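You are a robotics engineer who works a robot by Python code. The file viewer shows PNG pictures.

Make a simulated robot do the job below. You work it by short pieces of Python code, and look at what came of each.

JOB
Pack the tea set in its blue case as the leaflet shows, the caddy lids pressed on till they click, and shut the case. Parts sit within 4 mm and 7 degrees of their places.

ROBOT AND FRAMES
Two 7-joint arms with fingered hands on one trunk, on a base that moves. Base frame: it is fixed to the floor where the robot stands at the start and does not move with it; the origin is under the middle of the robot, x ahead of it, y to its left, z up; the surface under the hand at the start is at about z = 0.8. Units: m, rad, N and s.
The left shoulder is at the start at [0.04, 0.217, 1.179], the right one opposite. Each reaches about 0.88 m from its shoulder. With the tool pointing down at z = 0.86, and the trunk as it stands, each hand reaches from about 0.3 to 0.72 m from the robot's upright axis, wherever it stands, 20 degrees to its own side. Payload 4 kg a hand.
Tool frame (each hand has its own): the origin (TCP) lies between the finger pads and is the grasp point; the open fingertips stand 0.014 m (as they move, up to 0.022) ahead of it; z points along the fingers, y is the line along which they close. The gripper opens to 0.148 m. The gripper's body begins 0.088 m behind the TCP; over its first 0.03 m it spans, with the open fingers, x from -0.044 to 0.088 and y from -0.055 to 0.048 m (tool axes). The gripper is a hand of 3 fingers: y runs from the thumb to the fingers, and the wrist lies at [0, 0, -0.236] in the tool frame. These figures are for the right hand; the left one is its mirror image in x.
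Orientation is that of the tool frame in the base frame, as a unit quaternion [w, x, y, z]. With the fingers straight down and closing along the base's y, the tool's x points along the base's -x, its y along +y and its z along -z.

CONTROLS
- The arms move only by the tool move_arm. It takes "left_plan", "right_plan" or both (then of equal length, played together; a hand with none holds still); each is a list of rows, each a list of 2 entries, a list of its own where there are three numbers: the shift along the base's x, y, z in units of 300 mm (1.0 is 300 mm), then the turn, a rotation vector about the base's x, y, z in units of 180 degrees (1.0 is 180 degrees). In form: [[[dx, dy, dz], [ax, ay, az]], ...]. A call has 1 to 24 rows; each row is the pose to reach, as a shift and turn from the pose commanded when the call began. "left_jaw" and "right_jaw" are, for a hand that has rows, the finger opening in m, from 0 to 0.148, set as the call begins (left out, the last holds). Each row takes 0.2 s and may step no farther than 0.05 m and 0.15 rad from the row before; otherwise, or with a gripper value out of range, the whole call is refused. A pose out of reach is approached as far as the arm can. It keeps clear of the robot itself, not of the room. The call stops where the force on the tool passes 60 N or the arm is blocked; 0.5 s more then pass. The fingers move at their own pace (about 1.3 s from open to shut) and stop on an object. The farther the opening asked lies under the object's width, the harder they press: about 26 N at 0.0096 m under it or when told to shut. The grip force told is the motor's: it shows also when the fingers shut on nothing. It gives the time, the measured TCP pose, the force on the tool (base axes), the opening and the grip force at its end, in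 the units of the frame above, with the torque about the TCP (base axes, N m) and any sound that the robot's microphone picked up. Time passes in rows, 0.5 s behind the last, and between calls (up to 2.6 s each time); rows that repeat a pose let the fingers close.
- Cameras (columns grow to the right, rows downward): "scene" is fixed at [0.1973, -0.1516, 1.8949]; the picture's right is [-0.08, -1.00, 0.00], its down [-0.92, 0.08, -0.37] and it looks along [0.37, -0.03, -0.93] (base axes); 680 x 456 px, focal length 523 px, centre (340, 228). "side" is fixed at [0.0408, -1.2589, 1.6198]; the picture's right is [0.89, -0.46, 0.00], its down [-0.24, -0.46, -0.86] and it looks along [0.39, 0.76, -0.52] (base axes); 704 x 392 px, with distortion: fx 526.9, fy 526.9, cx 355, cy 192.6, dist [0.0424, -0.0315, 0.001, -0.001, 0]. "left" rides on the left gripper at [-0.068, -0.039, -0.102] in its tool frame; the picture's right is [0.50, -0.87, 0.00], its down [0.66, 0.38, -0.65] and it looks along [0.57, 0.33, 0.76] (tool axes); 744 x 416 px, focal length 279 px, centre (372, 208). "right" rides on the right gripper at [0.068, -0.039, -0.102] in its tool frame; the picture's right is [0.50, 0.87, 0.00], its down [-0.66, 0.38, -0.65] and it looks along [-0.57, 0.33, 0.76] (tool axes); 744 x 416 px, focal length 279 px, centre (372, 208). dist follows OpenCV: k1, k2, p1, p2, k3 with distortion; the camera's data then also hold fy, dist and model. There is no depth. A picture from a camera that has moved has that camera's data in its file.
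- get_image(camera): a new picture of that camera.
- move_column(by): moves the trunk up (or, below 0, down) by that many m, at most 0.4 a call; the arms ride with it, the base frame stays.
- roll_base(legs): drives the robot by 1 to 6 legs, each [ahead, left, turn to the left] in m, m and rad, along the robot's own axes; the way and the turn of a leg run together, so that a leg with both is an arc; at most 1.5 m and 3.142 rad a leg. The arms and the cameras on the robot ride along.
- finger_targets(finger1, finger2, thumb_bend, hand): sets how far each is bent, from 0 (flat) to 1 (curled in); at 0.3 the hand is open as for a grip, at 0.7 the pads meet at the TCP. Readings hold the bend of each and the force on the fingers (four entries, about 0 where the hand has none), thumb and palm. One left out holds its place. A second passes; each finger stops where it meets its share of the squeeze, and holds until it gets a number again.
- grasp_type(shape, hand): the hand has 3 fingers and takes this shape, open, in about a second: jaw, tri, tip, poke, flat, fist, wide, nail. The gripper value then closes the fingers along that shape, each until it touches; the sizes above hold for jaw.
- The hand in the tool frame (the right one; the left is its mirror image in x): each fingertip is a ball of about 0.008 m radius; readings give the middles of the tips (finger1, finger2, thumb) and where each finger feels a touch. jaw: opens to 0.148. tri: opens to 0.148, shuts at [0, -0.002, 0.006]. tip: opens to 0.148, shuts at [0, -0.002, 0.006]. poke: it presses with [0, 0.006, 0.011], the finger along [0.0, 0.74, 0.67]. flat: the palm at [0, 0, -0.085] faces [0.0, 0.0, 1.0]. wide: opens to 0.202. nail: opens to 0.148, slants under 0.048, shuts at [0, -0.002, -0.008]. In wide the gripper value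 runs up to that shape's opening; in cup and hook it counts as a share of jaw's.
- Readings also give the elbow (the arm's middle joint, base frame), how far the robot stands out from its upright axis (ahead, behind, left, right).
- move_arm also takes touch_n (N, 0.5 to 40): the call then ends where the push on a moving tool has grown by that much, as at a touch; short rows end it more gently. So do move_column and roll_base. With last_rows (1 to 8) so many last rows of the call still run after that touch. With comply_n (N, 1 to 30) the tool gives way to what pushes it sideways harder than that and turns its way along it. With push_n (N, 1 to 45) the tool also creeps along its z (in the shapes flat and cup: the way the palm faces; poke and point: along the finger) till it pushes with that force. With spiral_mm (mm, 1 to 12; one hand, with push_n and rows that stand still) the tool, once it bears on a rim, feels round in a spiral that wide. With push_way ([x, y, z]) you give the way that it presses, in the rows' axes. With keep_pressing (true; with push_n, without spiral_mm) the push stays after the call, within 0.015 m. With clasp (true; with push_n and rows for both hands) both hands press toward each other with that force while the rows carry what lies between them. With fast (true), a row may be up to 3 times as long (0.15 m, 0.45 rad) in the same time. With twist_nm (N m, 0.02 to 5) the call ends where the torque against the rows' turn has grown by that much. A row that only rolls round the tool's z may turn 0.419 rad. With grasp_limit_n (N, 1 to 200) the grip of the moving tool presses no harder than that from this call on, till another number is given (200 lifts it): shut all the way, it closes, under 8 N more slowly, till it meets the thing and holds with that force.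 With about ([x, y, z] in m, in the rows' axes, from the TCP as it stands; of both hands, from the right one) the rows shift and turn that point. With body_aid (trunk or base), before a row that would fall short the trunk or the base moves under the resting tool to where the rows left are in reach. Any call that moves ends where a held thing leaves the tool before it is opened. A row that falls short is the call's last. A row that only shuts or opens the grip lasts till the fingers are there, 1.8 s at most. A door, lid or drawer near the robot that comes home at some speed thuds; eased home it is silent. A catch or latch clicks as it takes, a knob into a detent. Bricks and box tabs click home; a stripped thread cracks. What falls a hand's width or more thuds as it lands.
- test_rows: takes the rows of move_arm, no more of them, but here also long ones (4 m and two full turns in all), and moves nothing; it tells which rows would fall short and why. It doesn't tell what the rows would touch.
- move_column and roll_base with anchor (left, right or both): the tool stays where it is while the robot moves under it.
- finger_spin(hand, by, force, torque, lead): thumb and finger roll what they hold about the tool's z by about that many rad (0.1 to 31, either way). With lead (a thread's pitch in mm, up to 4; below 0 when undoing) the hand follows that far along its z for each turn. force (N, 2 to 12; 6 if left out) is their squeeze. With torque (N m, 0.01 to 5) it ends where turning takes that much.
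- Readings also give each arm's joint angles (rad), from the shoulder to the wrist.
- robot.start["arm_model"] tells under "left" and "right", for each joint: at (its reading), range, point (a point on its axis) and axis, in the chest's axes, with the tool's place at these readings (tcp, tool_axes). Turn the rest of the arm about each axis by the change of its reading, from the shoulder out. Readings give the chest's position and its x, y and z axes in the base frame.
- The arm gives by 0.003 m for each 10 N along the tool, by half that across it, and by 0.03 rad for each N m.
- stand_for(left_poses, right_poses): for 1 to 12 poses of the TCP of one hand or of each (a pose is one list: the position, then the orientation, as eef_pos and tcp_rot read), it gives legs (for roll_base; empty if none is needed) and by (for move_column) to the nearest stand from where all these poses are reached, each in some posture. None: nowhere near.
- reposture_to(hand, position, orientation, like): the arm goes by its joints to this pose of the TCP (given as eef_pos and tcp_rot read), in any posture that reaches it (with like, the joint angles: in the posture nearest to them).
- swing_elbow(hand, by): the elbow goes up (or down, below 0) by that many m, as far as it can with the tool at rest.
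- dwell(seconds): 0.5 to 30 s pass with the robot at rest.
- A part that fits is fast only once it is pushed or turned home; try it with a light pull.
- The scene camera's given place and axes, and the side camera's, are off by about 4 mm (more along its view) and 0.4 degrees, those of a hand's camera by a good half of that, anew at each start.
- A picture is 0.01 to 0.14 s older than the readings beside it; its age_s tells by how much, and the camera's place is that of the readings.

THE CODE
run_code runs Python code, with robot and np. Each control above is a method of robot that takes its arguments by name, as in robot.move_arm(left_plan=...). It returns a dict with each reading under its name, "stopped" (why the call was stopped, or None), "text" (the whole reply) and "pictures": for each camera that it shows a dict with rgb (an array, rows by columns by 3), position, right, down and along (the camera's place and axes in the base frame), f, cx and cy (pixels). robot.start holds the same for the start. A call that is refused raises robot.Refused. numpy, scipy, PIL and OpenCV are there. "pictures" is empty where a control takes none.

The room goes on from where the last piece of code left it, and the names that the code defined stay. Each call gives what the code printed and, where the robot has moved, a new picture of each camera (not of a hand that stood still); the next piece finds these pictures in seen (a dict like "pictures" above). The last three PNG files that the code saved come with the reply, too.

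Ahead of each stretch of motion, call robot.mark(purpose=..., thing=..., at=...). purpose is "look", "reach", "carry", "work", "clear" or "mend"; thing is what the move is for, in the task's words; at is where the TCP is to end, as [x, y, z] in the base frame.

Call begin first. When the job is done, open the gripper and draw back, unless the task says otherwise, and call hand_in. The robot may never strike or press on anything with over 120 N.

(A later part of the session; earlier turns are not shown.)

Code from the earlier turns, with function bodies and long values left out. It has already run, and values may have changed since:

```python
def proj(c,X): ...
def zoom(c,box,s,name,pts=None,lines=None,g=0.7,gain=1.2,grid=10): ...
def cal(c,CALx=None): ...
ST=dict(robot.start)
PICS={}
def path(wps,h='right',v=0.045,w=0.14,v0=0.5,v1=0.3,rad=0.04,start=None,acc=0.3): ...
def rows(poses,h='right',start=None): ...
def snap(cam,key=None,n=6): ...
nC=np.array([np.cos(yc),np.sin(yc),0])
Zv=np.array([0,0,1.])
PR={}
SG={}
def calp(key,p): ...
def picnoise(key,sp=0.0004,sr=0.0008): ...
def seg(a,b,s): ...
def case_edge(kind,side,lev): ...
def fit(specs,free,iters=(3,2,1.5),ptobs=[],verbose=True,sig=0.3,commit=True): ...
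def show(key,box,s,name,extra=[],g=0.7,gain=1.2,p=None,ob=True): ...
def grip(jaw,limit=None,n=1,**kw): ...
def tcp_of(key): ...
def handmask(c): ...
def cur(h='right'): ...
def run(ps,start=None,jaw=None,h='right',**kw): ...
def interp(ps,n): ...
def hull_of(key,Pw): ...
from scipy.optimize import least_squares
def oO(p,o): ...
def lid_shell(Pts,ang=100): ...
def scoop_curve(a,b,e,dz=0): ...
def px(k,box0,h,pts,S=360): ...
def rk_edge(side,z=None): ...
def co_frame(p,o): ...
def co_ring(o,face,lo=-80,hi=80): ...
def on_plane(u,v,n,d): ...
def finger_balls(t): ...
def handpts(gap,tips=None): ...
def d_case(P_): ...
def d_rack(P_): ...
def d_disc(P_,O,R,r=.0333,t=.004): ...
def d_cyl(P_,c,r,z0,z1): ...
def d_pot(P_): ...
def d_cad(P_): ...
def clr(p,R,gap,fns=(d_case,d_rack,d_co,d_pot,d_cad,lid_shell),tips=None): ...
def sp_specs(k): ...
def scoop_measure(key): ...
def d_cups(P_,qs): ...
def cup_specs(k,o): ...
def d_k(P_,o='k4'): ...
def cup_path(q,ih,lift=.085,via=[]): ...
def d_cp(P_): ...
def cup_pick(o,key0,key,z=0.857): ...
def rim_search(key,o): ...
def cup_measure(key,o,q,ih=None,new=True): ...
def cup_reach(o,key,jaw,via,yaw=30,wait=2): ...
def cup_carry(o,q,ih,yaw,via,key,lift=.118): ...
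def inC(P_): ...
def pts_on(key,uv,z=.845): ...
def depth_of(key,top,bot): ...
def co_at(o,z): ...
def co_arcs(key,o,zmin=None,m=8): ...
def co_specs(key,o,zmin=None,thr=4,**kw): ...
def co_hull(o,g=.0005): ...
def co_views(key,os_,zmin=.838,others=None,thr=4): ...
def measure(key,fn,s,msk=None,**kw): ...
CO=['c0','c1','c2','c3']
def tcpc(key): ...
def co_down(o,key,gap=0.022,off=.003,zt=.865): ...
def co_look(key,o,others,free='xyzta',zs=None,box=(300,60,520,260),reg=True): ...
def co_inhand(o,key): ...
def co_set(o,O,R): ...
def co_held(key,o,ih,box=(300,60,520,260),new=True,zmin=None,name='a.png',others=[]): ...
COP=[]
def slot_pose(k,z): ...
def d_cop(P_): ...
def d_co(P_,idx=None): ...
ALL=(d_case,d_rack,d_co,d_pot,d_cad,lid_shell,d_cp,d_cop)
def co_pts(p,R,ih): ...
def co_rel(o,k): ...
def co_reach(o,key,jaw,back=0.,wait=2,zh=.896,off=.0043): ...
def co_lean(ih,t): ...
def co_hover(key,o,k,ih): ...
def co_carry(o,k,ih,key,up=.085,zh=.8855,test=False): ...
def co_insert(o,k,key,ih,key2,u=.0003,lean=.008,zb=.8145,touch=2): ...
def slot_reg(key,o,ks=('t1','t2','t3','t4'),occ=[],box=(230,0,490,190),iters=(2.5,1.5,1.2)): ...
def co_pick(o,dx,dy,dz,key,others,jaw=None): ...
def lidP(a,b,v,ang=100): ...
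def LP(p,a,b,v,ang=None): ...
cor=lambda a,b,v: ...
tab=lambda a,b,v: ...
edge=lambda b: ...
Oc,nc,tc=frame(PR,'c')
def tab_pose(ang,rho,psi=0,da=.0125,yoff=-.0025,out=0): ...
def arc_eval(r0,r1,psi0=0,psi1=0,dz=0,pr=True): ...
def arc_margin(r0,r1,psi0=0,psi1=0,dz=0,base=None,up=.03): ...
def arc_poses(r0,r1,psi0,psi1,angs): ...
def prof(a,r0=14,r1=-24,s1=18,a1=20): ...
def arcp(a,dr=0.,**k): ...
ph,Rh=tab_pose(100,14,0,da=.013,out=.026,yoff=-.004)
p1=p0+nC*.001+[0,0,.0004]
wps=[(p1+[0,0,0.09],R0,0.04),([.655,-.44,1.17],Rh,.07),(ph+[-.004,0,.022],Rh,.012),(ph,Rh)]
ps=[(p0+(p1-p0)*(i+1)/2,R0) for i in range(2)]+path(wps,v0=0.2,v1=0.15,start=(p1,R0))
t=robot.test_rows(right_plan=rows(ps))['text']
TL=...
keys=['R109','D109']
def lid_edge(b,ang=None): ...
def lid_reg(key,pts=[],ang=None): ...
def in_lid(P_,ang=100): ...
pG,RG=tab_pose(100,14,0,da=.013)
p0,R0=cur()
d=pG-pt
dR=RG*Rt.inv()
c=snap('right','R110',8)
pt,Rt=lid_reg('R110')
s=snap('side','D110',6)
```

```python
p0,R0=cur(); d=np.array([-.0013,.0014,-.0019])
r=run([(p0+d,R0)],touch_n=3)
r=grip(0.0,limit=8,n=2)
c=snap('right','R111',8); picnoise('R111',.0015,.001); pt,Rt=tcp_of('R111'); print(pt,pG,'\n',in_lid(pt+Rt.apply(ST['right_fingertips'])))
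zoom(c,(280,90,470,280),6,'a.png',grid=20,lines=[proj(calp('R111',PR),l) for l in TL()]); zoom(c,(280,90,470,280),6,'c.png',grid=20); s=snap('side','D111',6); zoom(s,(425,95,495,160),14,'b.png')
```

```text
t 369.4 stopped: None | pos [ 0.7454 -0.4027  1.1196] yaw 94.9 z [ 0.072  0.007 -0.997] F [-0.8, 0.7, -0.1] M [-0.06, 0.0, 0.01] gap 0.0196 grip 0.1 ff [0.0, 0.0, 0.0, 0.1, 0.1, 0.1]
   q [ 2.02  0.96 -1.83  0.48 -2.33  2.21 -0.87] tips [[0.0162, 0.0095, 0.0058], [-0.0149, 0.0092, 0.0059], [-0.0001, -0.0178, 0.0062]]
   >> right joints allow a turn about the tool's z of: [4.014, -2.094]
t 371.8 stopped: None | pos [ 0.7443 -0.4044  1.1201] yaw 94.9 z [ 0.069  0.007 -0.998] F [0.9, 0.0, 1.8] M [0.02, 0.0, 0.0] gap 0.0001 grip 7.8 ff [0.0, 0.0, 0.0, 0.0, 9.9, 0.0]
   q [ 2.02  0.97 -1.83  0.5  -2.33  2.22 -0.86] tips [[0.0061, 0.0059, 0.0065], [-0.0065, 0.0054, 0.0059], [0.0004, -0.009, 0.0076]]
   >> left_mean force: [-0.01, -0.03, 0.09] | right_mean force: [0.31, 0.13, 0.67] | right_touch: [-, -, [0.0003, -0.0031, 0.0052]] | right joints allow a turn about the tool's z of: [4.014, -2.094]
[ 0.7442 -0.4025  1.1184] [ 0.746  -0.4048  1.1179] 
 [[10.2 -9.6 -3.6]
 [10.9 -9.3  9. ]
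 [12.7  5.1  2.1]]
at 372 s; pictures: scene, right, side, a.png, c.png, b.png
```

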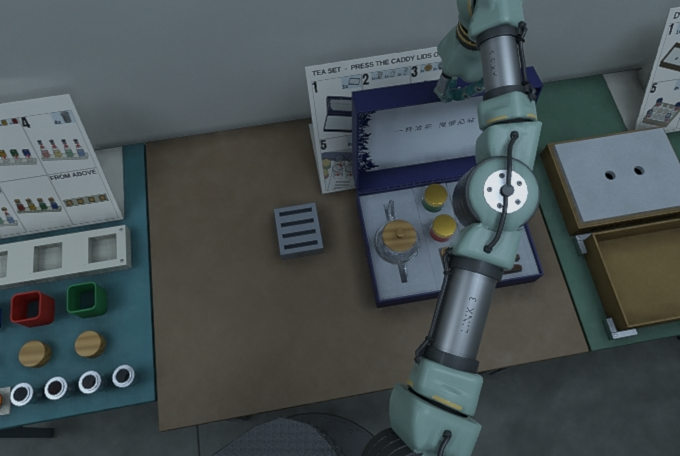

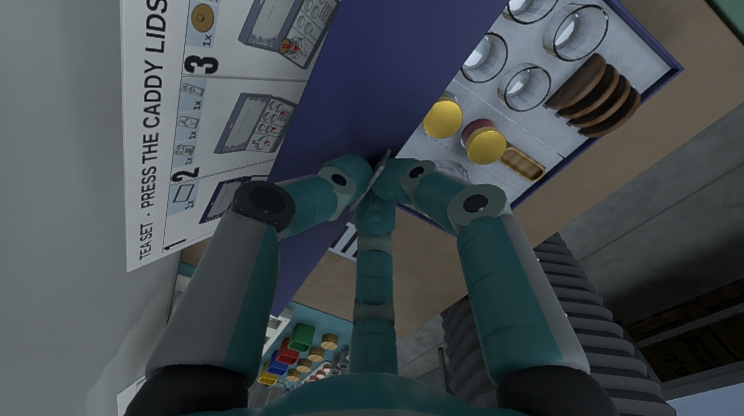

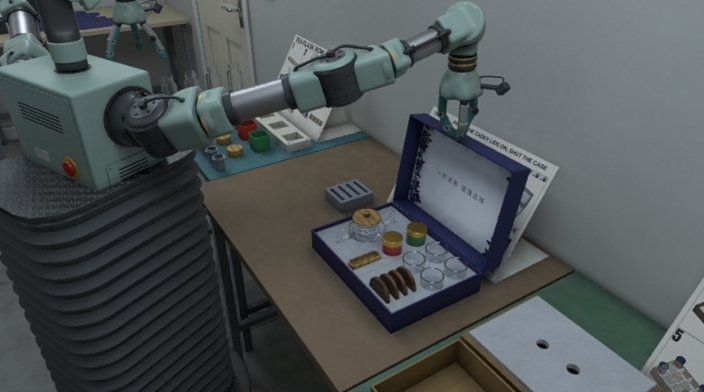

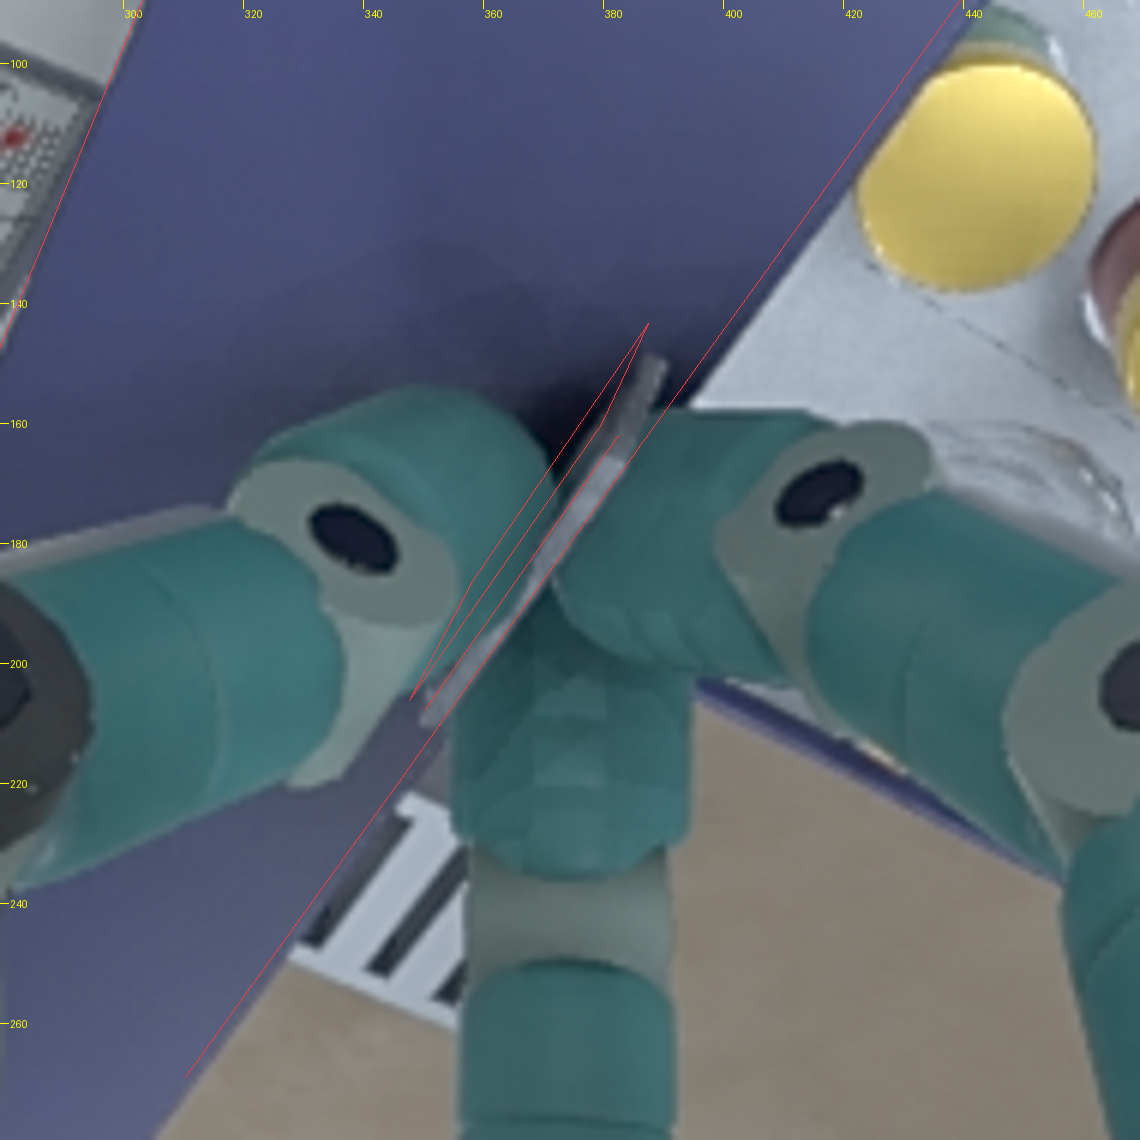

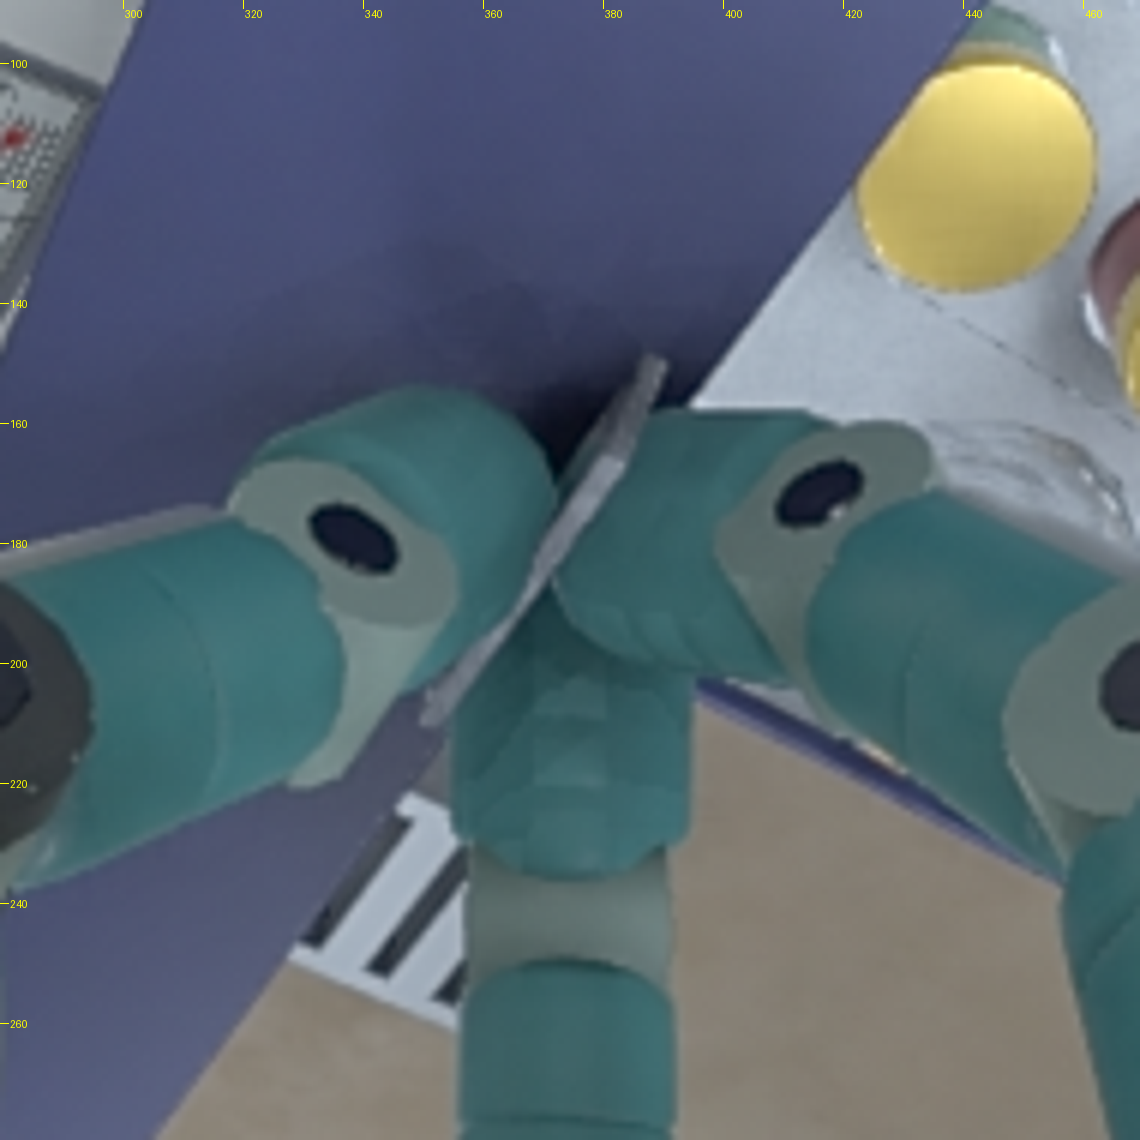

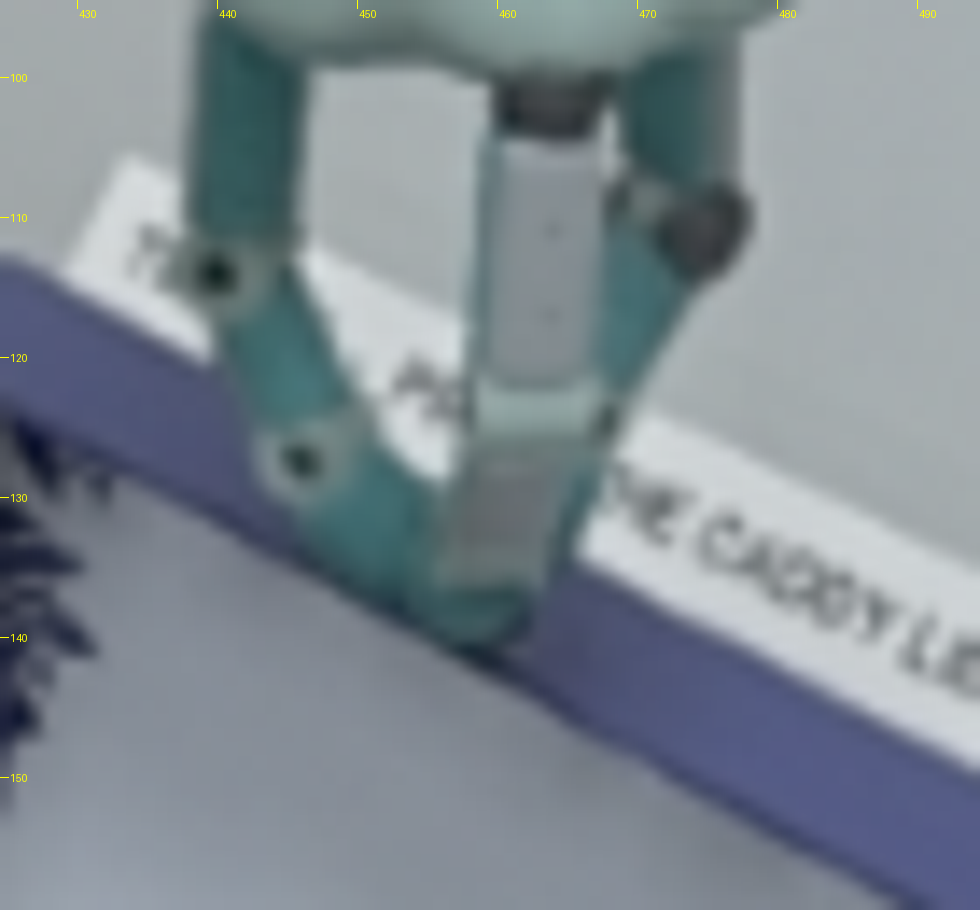

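```python
pm=(tcp_of('R111')[0]+cur()[0])/2; KW=dict(r1=-20,s1=16,a1=15)
def arcq(a,da,v):
    r_,s_=prof(a,**KW); p,R=tab_pose(a,r_,s_,da=da,yoff=-.0018); return p+tc*v,R
sol=least_squares(lambda x: arcq(x[0],x[1],x[2])[0]-pm,[100,.013,0],x_scale=[1,.003,.003]); A0,DA,VV=sol.x; print(sol.x)
def ease(a0,a1,n,e0=.5,e1=.5):
    w=np.ones(n); w[0]=e0; w[1]=(1+e0)/2; w[-1]=e1; w[-2]=(1+e1)/2; return a0+(a1-a0)*np.cumsum(w)/w.sum()
def lidF(a):
    an=np.radians(a); e1=-nc*np.cos(an)+Zv*np.sin(an); e2=nc*np.sin(an)+Zv*np.cos(an); F=np.array(ST['right_wrist_force']); return np.array([F@e1,F@e2,F@tc]).round(1)
full=[arcq(a,DA,VV) for a in np.linspace(A0,0,23)]; print(robot.test_rows(right_plan=rows(full,start=arcq(A0,DA,VV)))['text'])
robot.mark(purpose='work',thing="shut the case's lid",at=[float(x) for x in arcq(0,DA,VV)[0]])
ps=[arcq(a,DA,VV) for a in ease(A0,60,11,.35,.5)]
r=run(ps,start=arcq(A0,DA,VV)); print('F radial, opening, along hinge',lidF(60),'err',in_lid(cur()[0],60)-in_lid(ps[-1][0],60))
c=snap('right','R112',6); picnoise('R112',.0015,.001)
def TLa(ang): return [np.array([LP(PR,PR['HLn']+PR['Tl']*a,PR['Tb']+PR['Tt'],PR['Tw']*v,ang) for a,v in((0,1),(1,1),(1,-1),(0,-1),(0,1))]),lid_edge(0,ang)(PR,np.linspace(.2,.8,20)),lid_edge(1,ang)(PR,np.linspace(.2,.8,20))]
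zoom(c,(280,90,470,280),6,'a.png',grid=20,lines=[proj(calp('R112',PR),l) for l in TLa(60)])
```

```text
[99.4493  0.0138  0.0015]
right hand would fall short: row 22 (row 22: joint 2 at its end (1 is at the shoulder); short by 0.008 m and 0.035 rad; another posture of the arm reaches the last pose; with body_aid the robot looks for a place from which the rows are in reach)
right fingertips at the last pose, as now bent (base frame): [[0.437, -0.435, 0.852], [0.434, -0.423, 0.854], [0.441, -0.428, 0.867]]
t 374.4 stopped: None | pos [ 0.5678 -0.4193  1.0892] yaw 94.5 z [ 0.456  0.164 -0.875] F [0.2, -2.0, 0.2] M [-0.06, -0.03, -0.01] gap 0.0001 grip 7.8 ff [9.8, 0.1, 0.0, 0.1, 9.7, 0.1]
   q [ 2.25  1.86 -1.65  1.98 -2.36  2.08 -0.21] tips [[0.0063, 0.0056, 0.0058], [-0.0065, 0.0054, 0.0059], [-0.0001, -0.0074, 0.0065]]
   >> right_touch: [[0.0036, 0.002, 0.006], -, [-0.0004, -0.002, 0.0065]] | right joints allow a turn about the tool's z of: [3.491, -2.967]
F radial, opening, along hinge [ 0.2  0.1 -2. ] err [ 0.1 -0.3 -1. ]
at 374 s; pictures: scene, right, side, a.png
```

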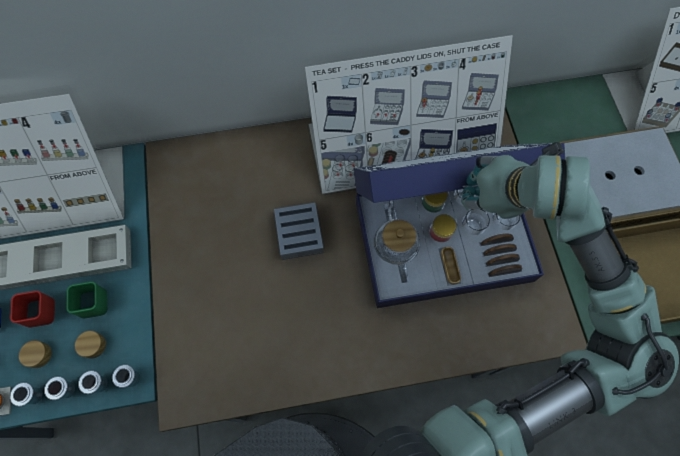

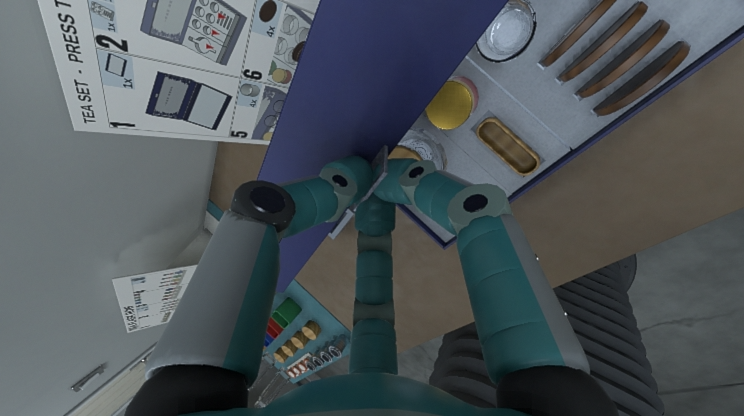

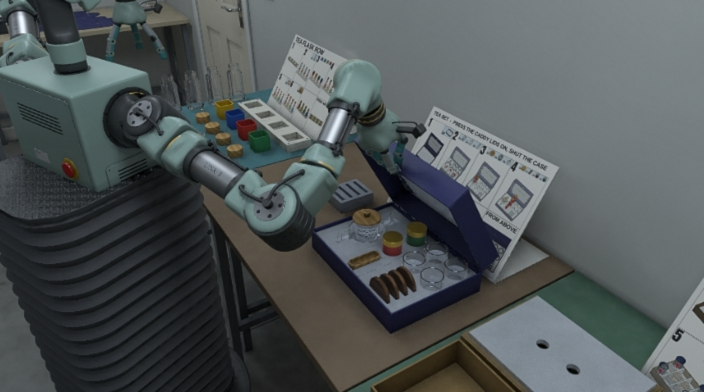

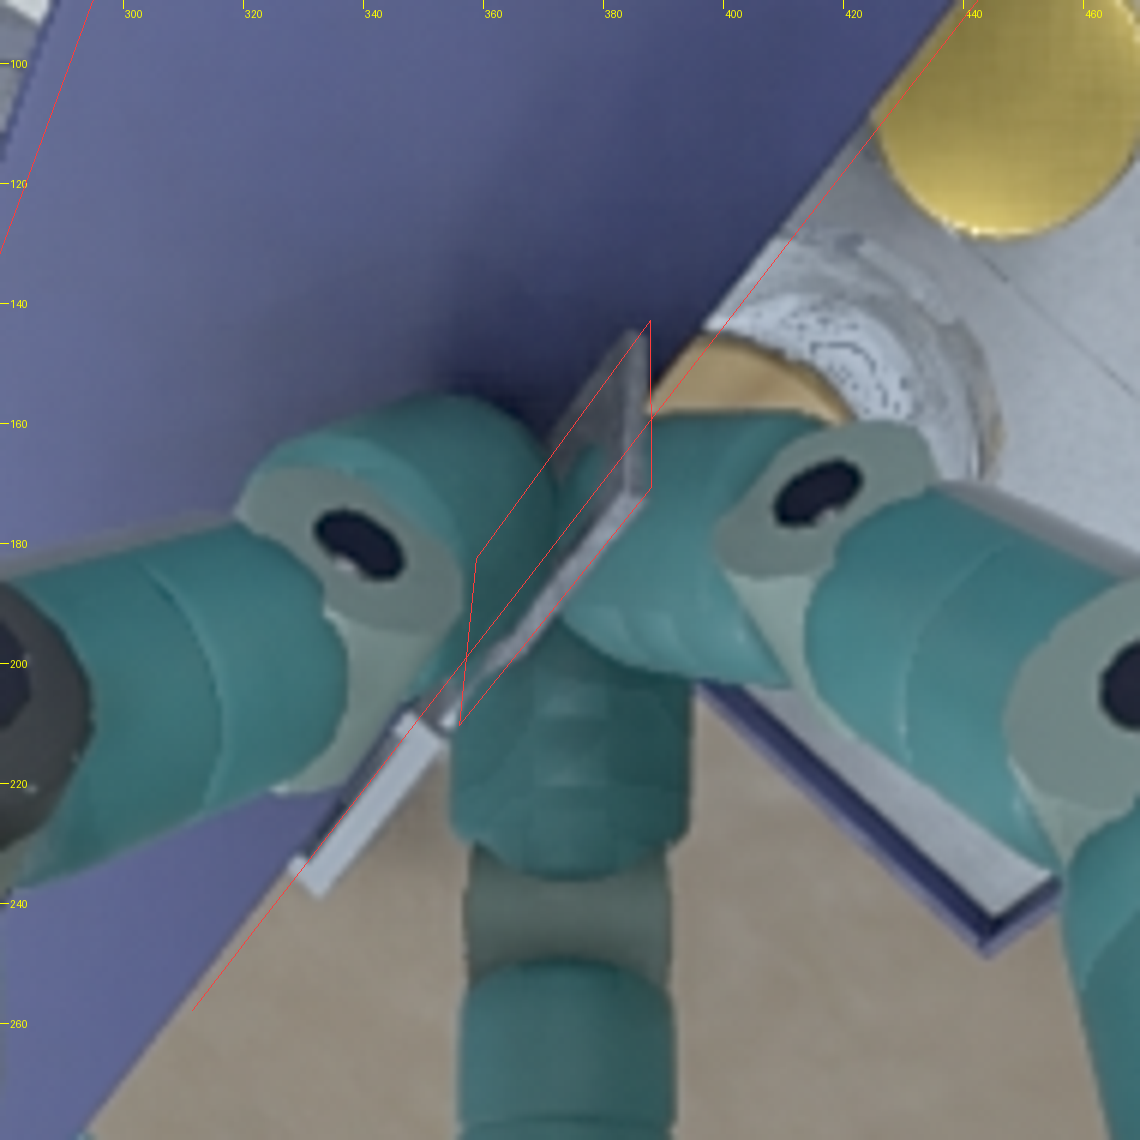

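```python
s=snap('scene','S112',10); zoom(s,(305,40,520,200),8,'a.png',grid=0,g=.9,gain=1.15); zoom(PICS['R112'],(130,0,330,150),7,'b.png',grid=0,g=.9,gain=1.2)
r60,s60=prof(60,**KW); print(r60,s60)
def arc2(a,r1,s1,a1=15,dr=0):
    f=np.clip((60-a)/(60-a1),0,1); f=f*(2-f)*.5+f*.5; p,R=tab_pose(a,r60+(r1-r60)*f,s60+(s1-s60)*f,da=DA+dr*f,yoff=-.0018); return p+tc*VV,R
st60=arcq(60,DA,VV)
for r1,s1,a1 in[(-20,16,15),(-20,20,15),(-24,16,15),(-24,20,15),(-24,24,15),(-28,20,10),(-20,24,15),(-16,24,15)]:
    out=[]
    for dr in(0,.01):
        ps=[arc2(a,r1,s1,a1,dr) for a in np.r_[np.linspace(57,12,14),np.linspace(10,-1,8)]]; ps.append((ps[-1][0]-nc*.025+[0,0,.006],ps[-1][1]))
        t=robot.test_rows(right_plan=rows(ps,start=st60))['text']; out.append('ok' if 'every row' in t else t[28:140])
    print(r1,s1,a1,out)
```

```text
-1.80069204152249 7.435619784245878
-20 16 15 ['ok', 'ok']
-20 20 15 ['ok', 'ok']
-24 16 15 ['ok', 'ok']
-24 20 15 ['ok', 'ok']
-24 24 15 ['ok', 'ok']
-28 20 10 ['ok', 'ok']
-20 24 15 ['ok', 'ok']
-16 24 15 ['ok', 'ok']
at 374 s; pictures: scene, side, a.png, b.png
```

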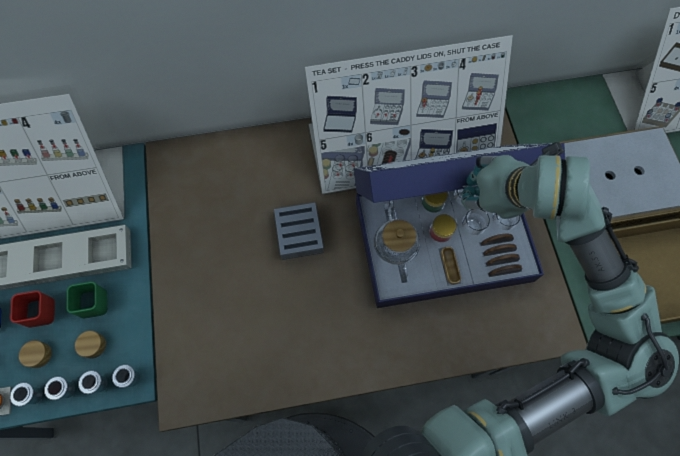

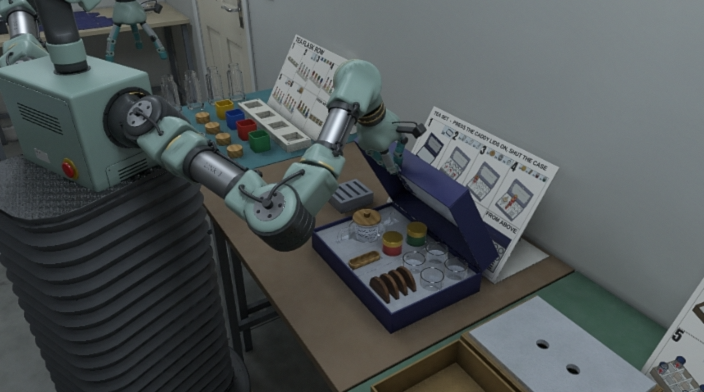

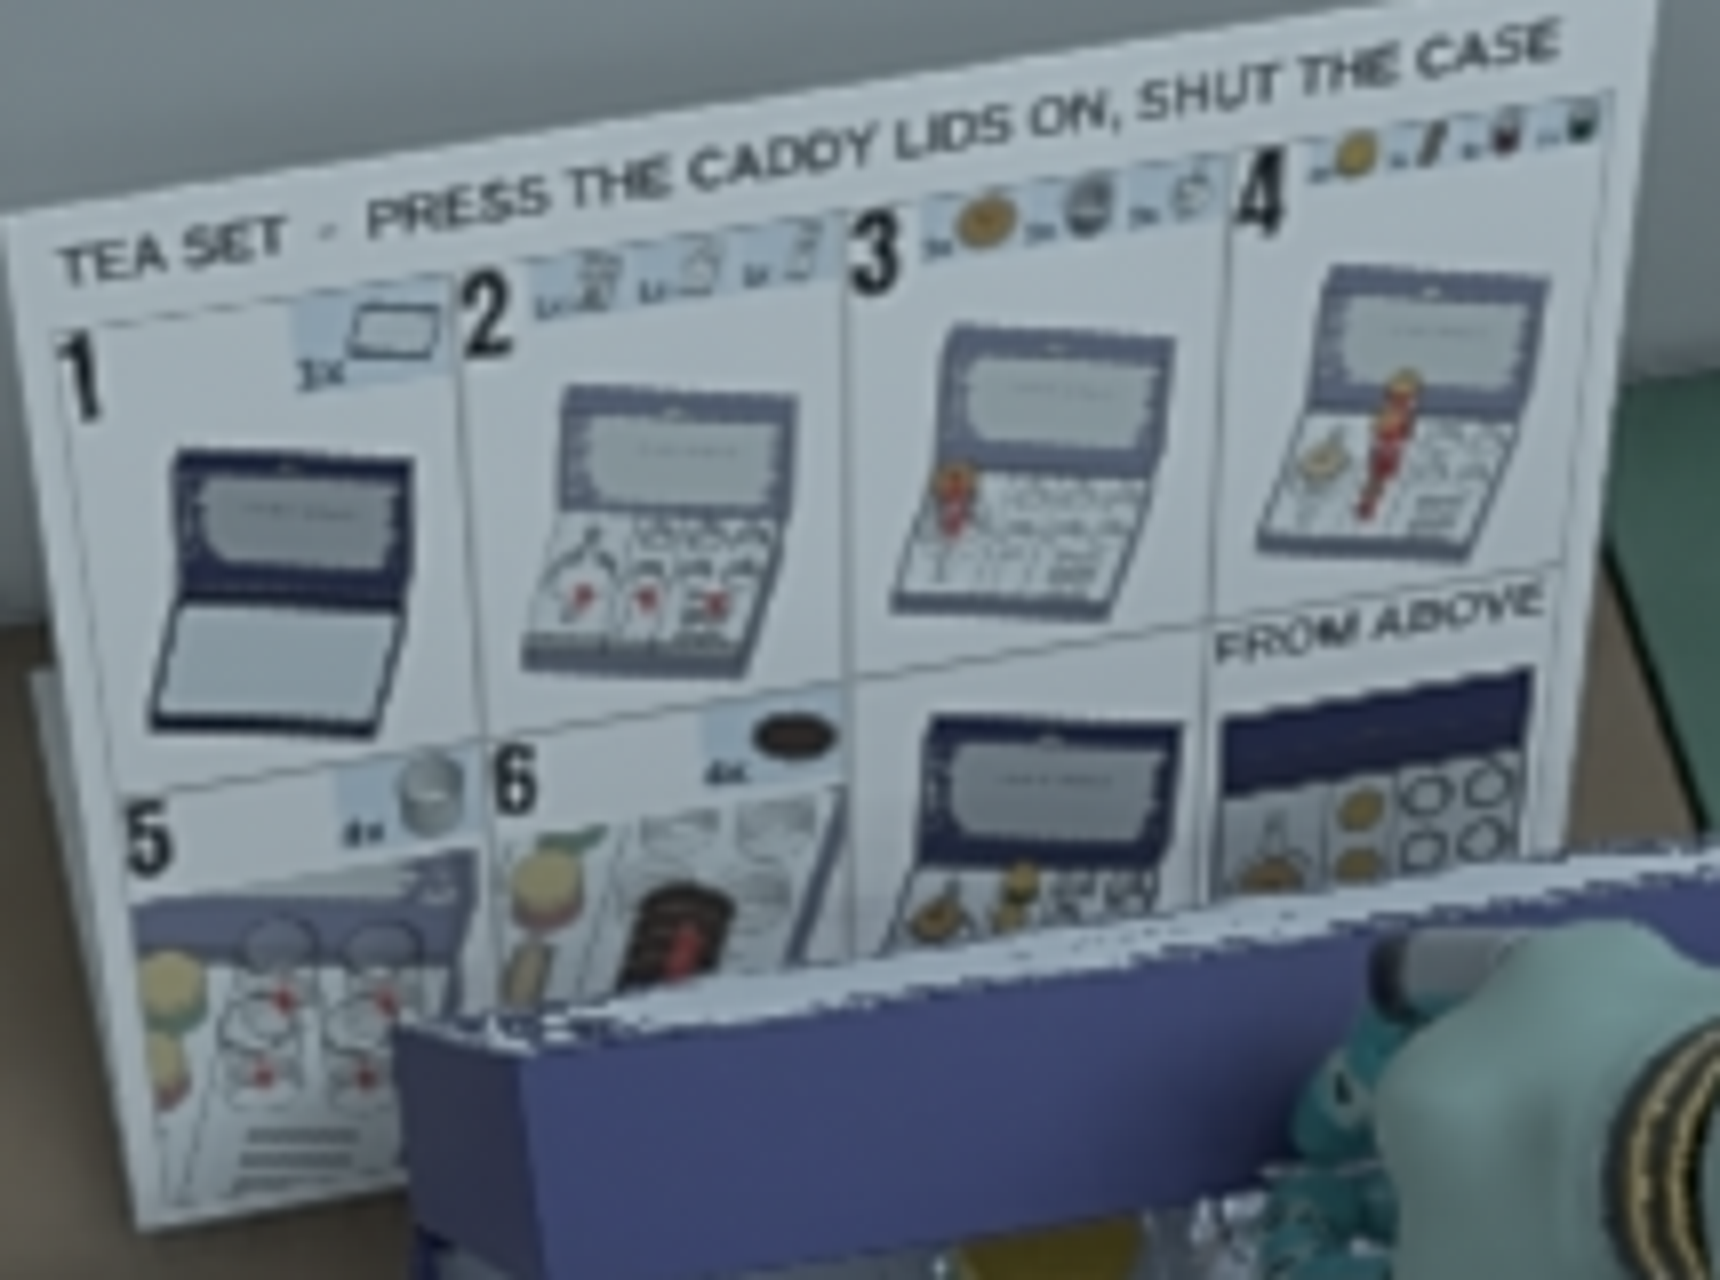

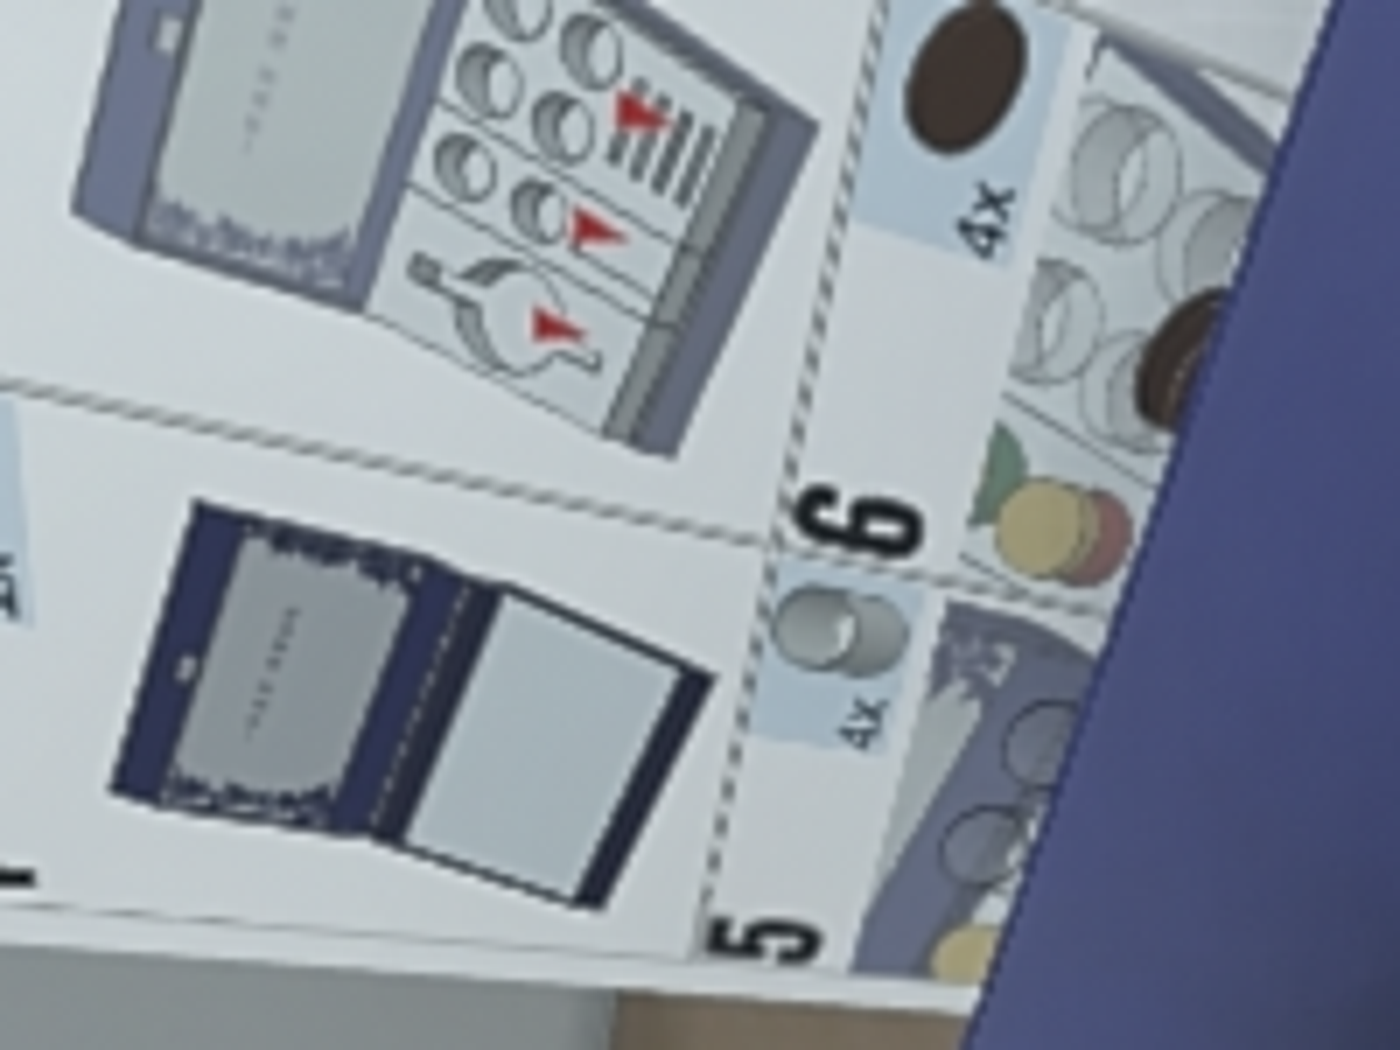

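```python
K2=(-21,19,12)
ps=[arc2(a,*K2) for a in ease(60,12,14,.4,.45)]
r=run(ps,start=st60); print('F radial, opening, along hinge',lidF(12),'err',in_lid(cur()[0],12)-in_lid(ps[-1][0],12))
c=snap('right','R113',6); picnoise('R113',.0015,.001); pt,Rt=tcp_of('R113'); print(in_lid(pt+Rt.apply(ST['right_fingertips']),12))
zoom(c,(280,90,470,280),6,'a.png',grid=20,lines=[proj(calp('R113',PR),l) for l in TLa(12)])
s=snap('side','D113',6); zoom(s,(270,180,500,340),6,'b.png',grid=20)
ps=[arc2(a,*K2) for a in np.linspace(11,-1,10)]; ps.append((ps[-1][0]-nc*.025+[0,0,.006],ps[-1][1])); print(robot.test_rows(right_plan=rows(ps,start=arc2(12,*K2)))['text'])
```

```text
t 378.6 stopped: None | pos [ 0.4382 -0.4316  0.9164] yaw 95.2 z [ 0.759  0.386 -0.523] F [-0.2, 0.1, -0.7] M [-0.03, -0.12, -0.05] gap 0.0001 grip 7.9 ff [0.0, 0.1, 0.0, 0.0, 11.6, 0.1]
   q [ 1.75  2.56 -2.1   2.23 -1.54  0.42 -0.52] tips [[0.0063, 0.006, 0.0065], [-0.0059, 0.0072, 0.0066], [0.0003, -0.0071, 0.006]]
   >> right_touch: [-, -, [0.0009, -0.0016, 0.0087]] | right joints allow a turn about the tool's z of: [6.283, -2.443]
F radial, opening, along hinge [ 0.  -0.7  0.1] err [ 0.9  0.3 -1.7]
[[ 12.  -10.2  -5.3]
 [ 16.1 -10.    6.2]
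 [  9.5   2.8   0.2]]
every row is in reach
right fingertips at the last pose, as now bent (base frame): [[0.412, -0.437, 0.854], [0.408, -0.426, 0.854], [0.415, -0.431, 0.867]]
at 379 s; pictures: scene, right, side, a.png, b.png
```

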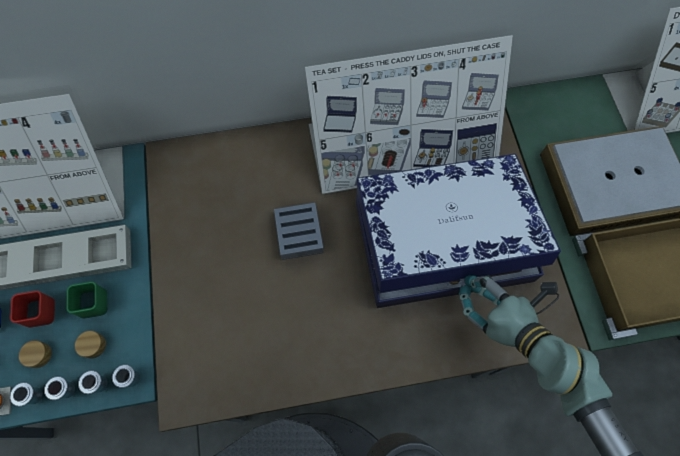

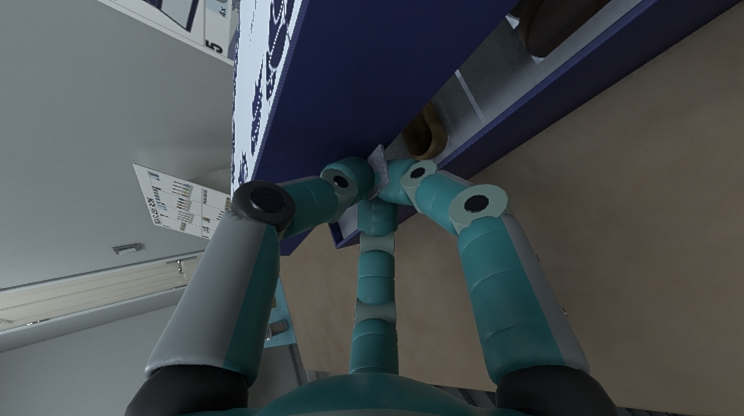

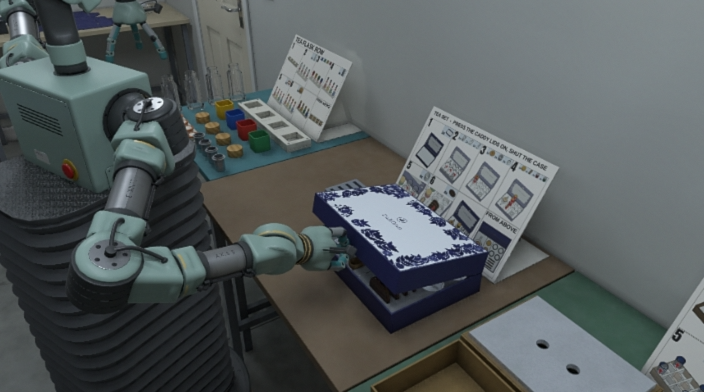

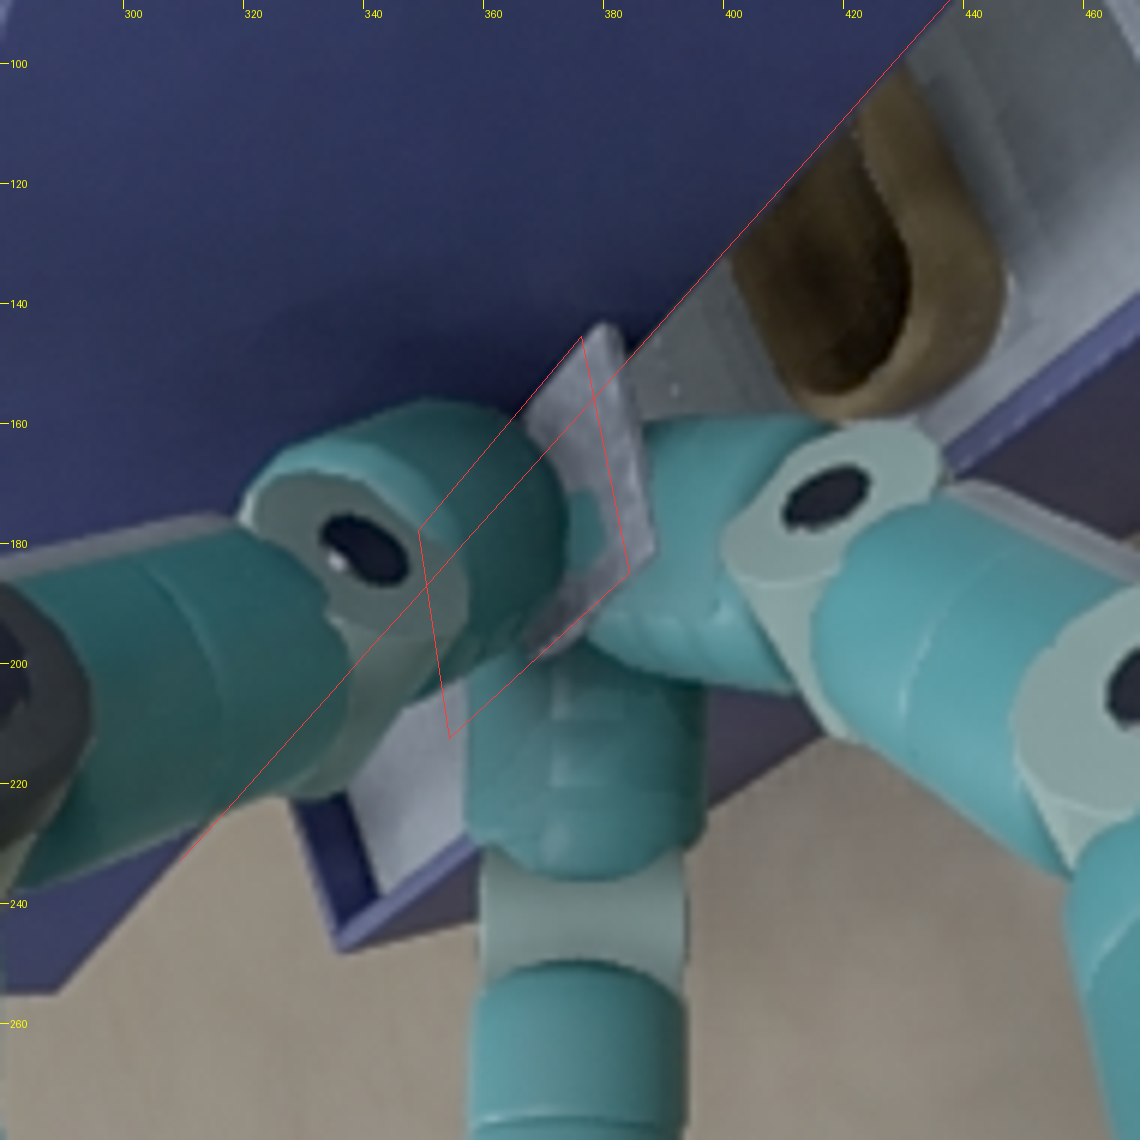

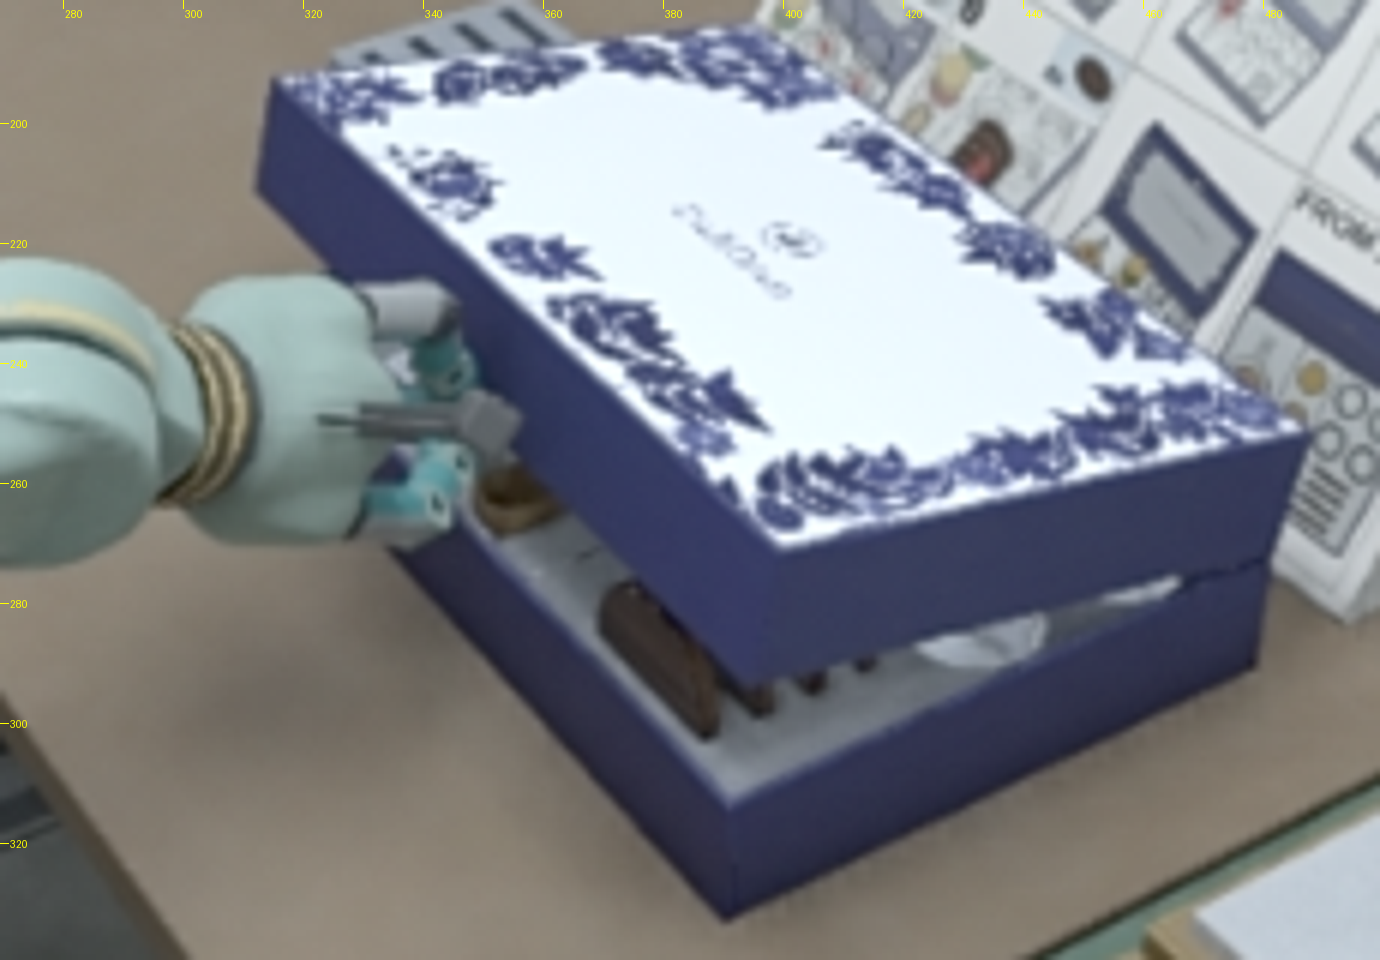

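```python
angs=[11.2,10.2,9.1,8,6.9,5.8,4.7,3.7,2.8,2.0,1.3,.7,.2,-.3,-.8]
r=run([arc2(a,*K2) for a in angs],start=arc2(12,*K2),touch_n=3); print('F',lidF(0),'err',in_lid(cur()[0],0)-in_lid(arc2(0,*K2)[0],0)); print(r.get('heard'))
c=snap('right','R114',6); picnoise('R114',.0015,.001); pt,Rt=tcp_of('R114'); print(in_lid(pt+Rt.apply(ST['right_fingertips']),0))
zoom(c,(280,0,600,280),4,'a.png',grid=20,g=.55,gain=1.5)
s=snap('side','D114',8); zoom(s,(280,200,500,340),7,'b.png',grid=20,g=.55,gain=1.5)
s=snap('scene','S114',8); zoom(s,(305,100,520,200),8,'c.png',grid=0,g=.9,gain=1.15)
```

```text
t 382.2 stopped: stopped in row 15 (right hand): the force on the tool changed by as much as was asked; the commanded pose now lies on the row's line, as far along as the tool got | pos [ 0.4321 -0.4308  0.862 ] yaw 94.9 z [ 0.856  0.388 -0.343] F [0.2, -1.1, 0.9] M [0.01, -0.08, -0.05] gap 0.0001 grip 8.2 ff [0.1, 0.1, 0.0, 0.1, 11.9, 0.1]
   q [ 1.83  2.56 -2.44  2.06  0.03  0.25 -2.27] tips [[0.0063, 0.006, 0.0065], [-0.0059, 0.0072, 0.0066], [0.0003, -0.0086, 0.0061]]
   >> right_touch: [-, -, [0.0003, -0.0036, 0.008]] | right joints allow a turn about the tool's z of: [6.283, -0.698] | stopped in row 15 (right hand): the force on the tool changed by as much as was asked; the commanded pose now lies on the row's line, as far along as the tool got
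F [-0.1  0.9 -1.1] err [ 0.   1.7 -0.4]
None
[[13.5 -6.7 -5.4]
 [17.5 -6.5  6.2]
 [10.4  7.7  0.2]]
at 382 s; pictures: scene, right, side, a.png, b.png, c.png
```

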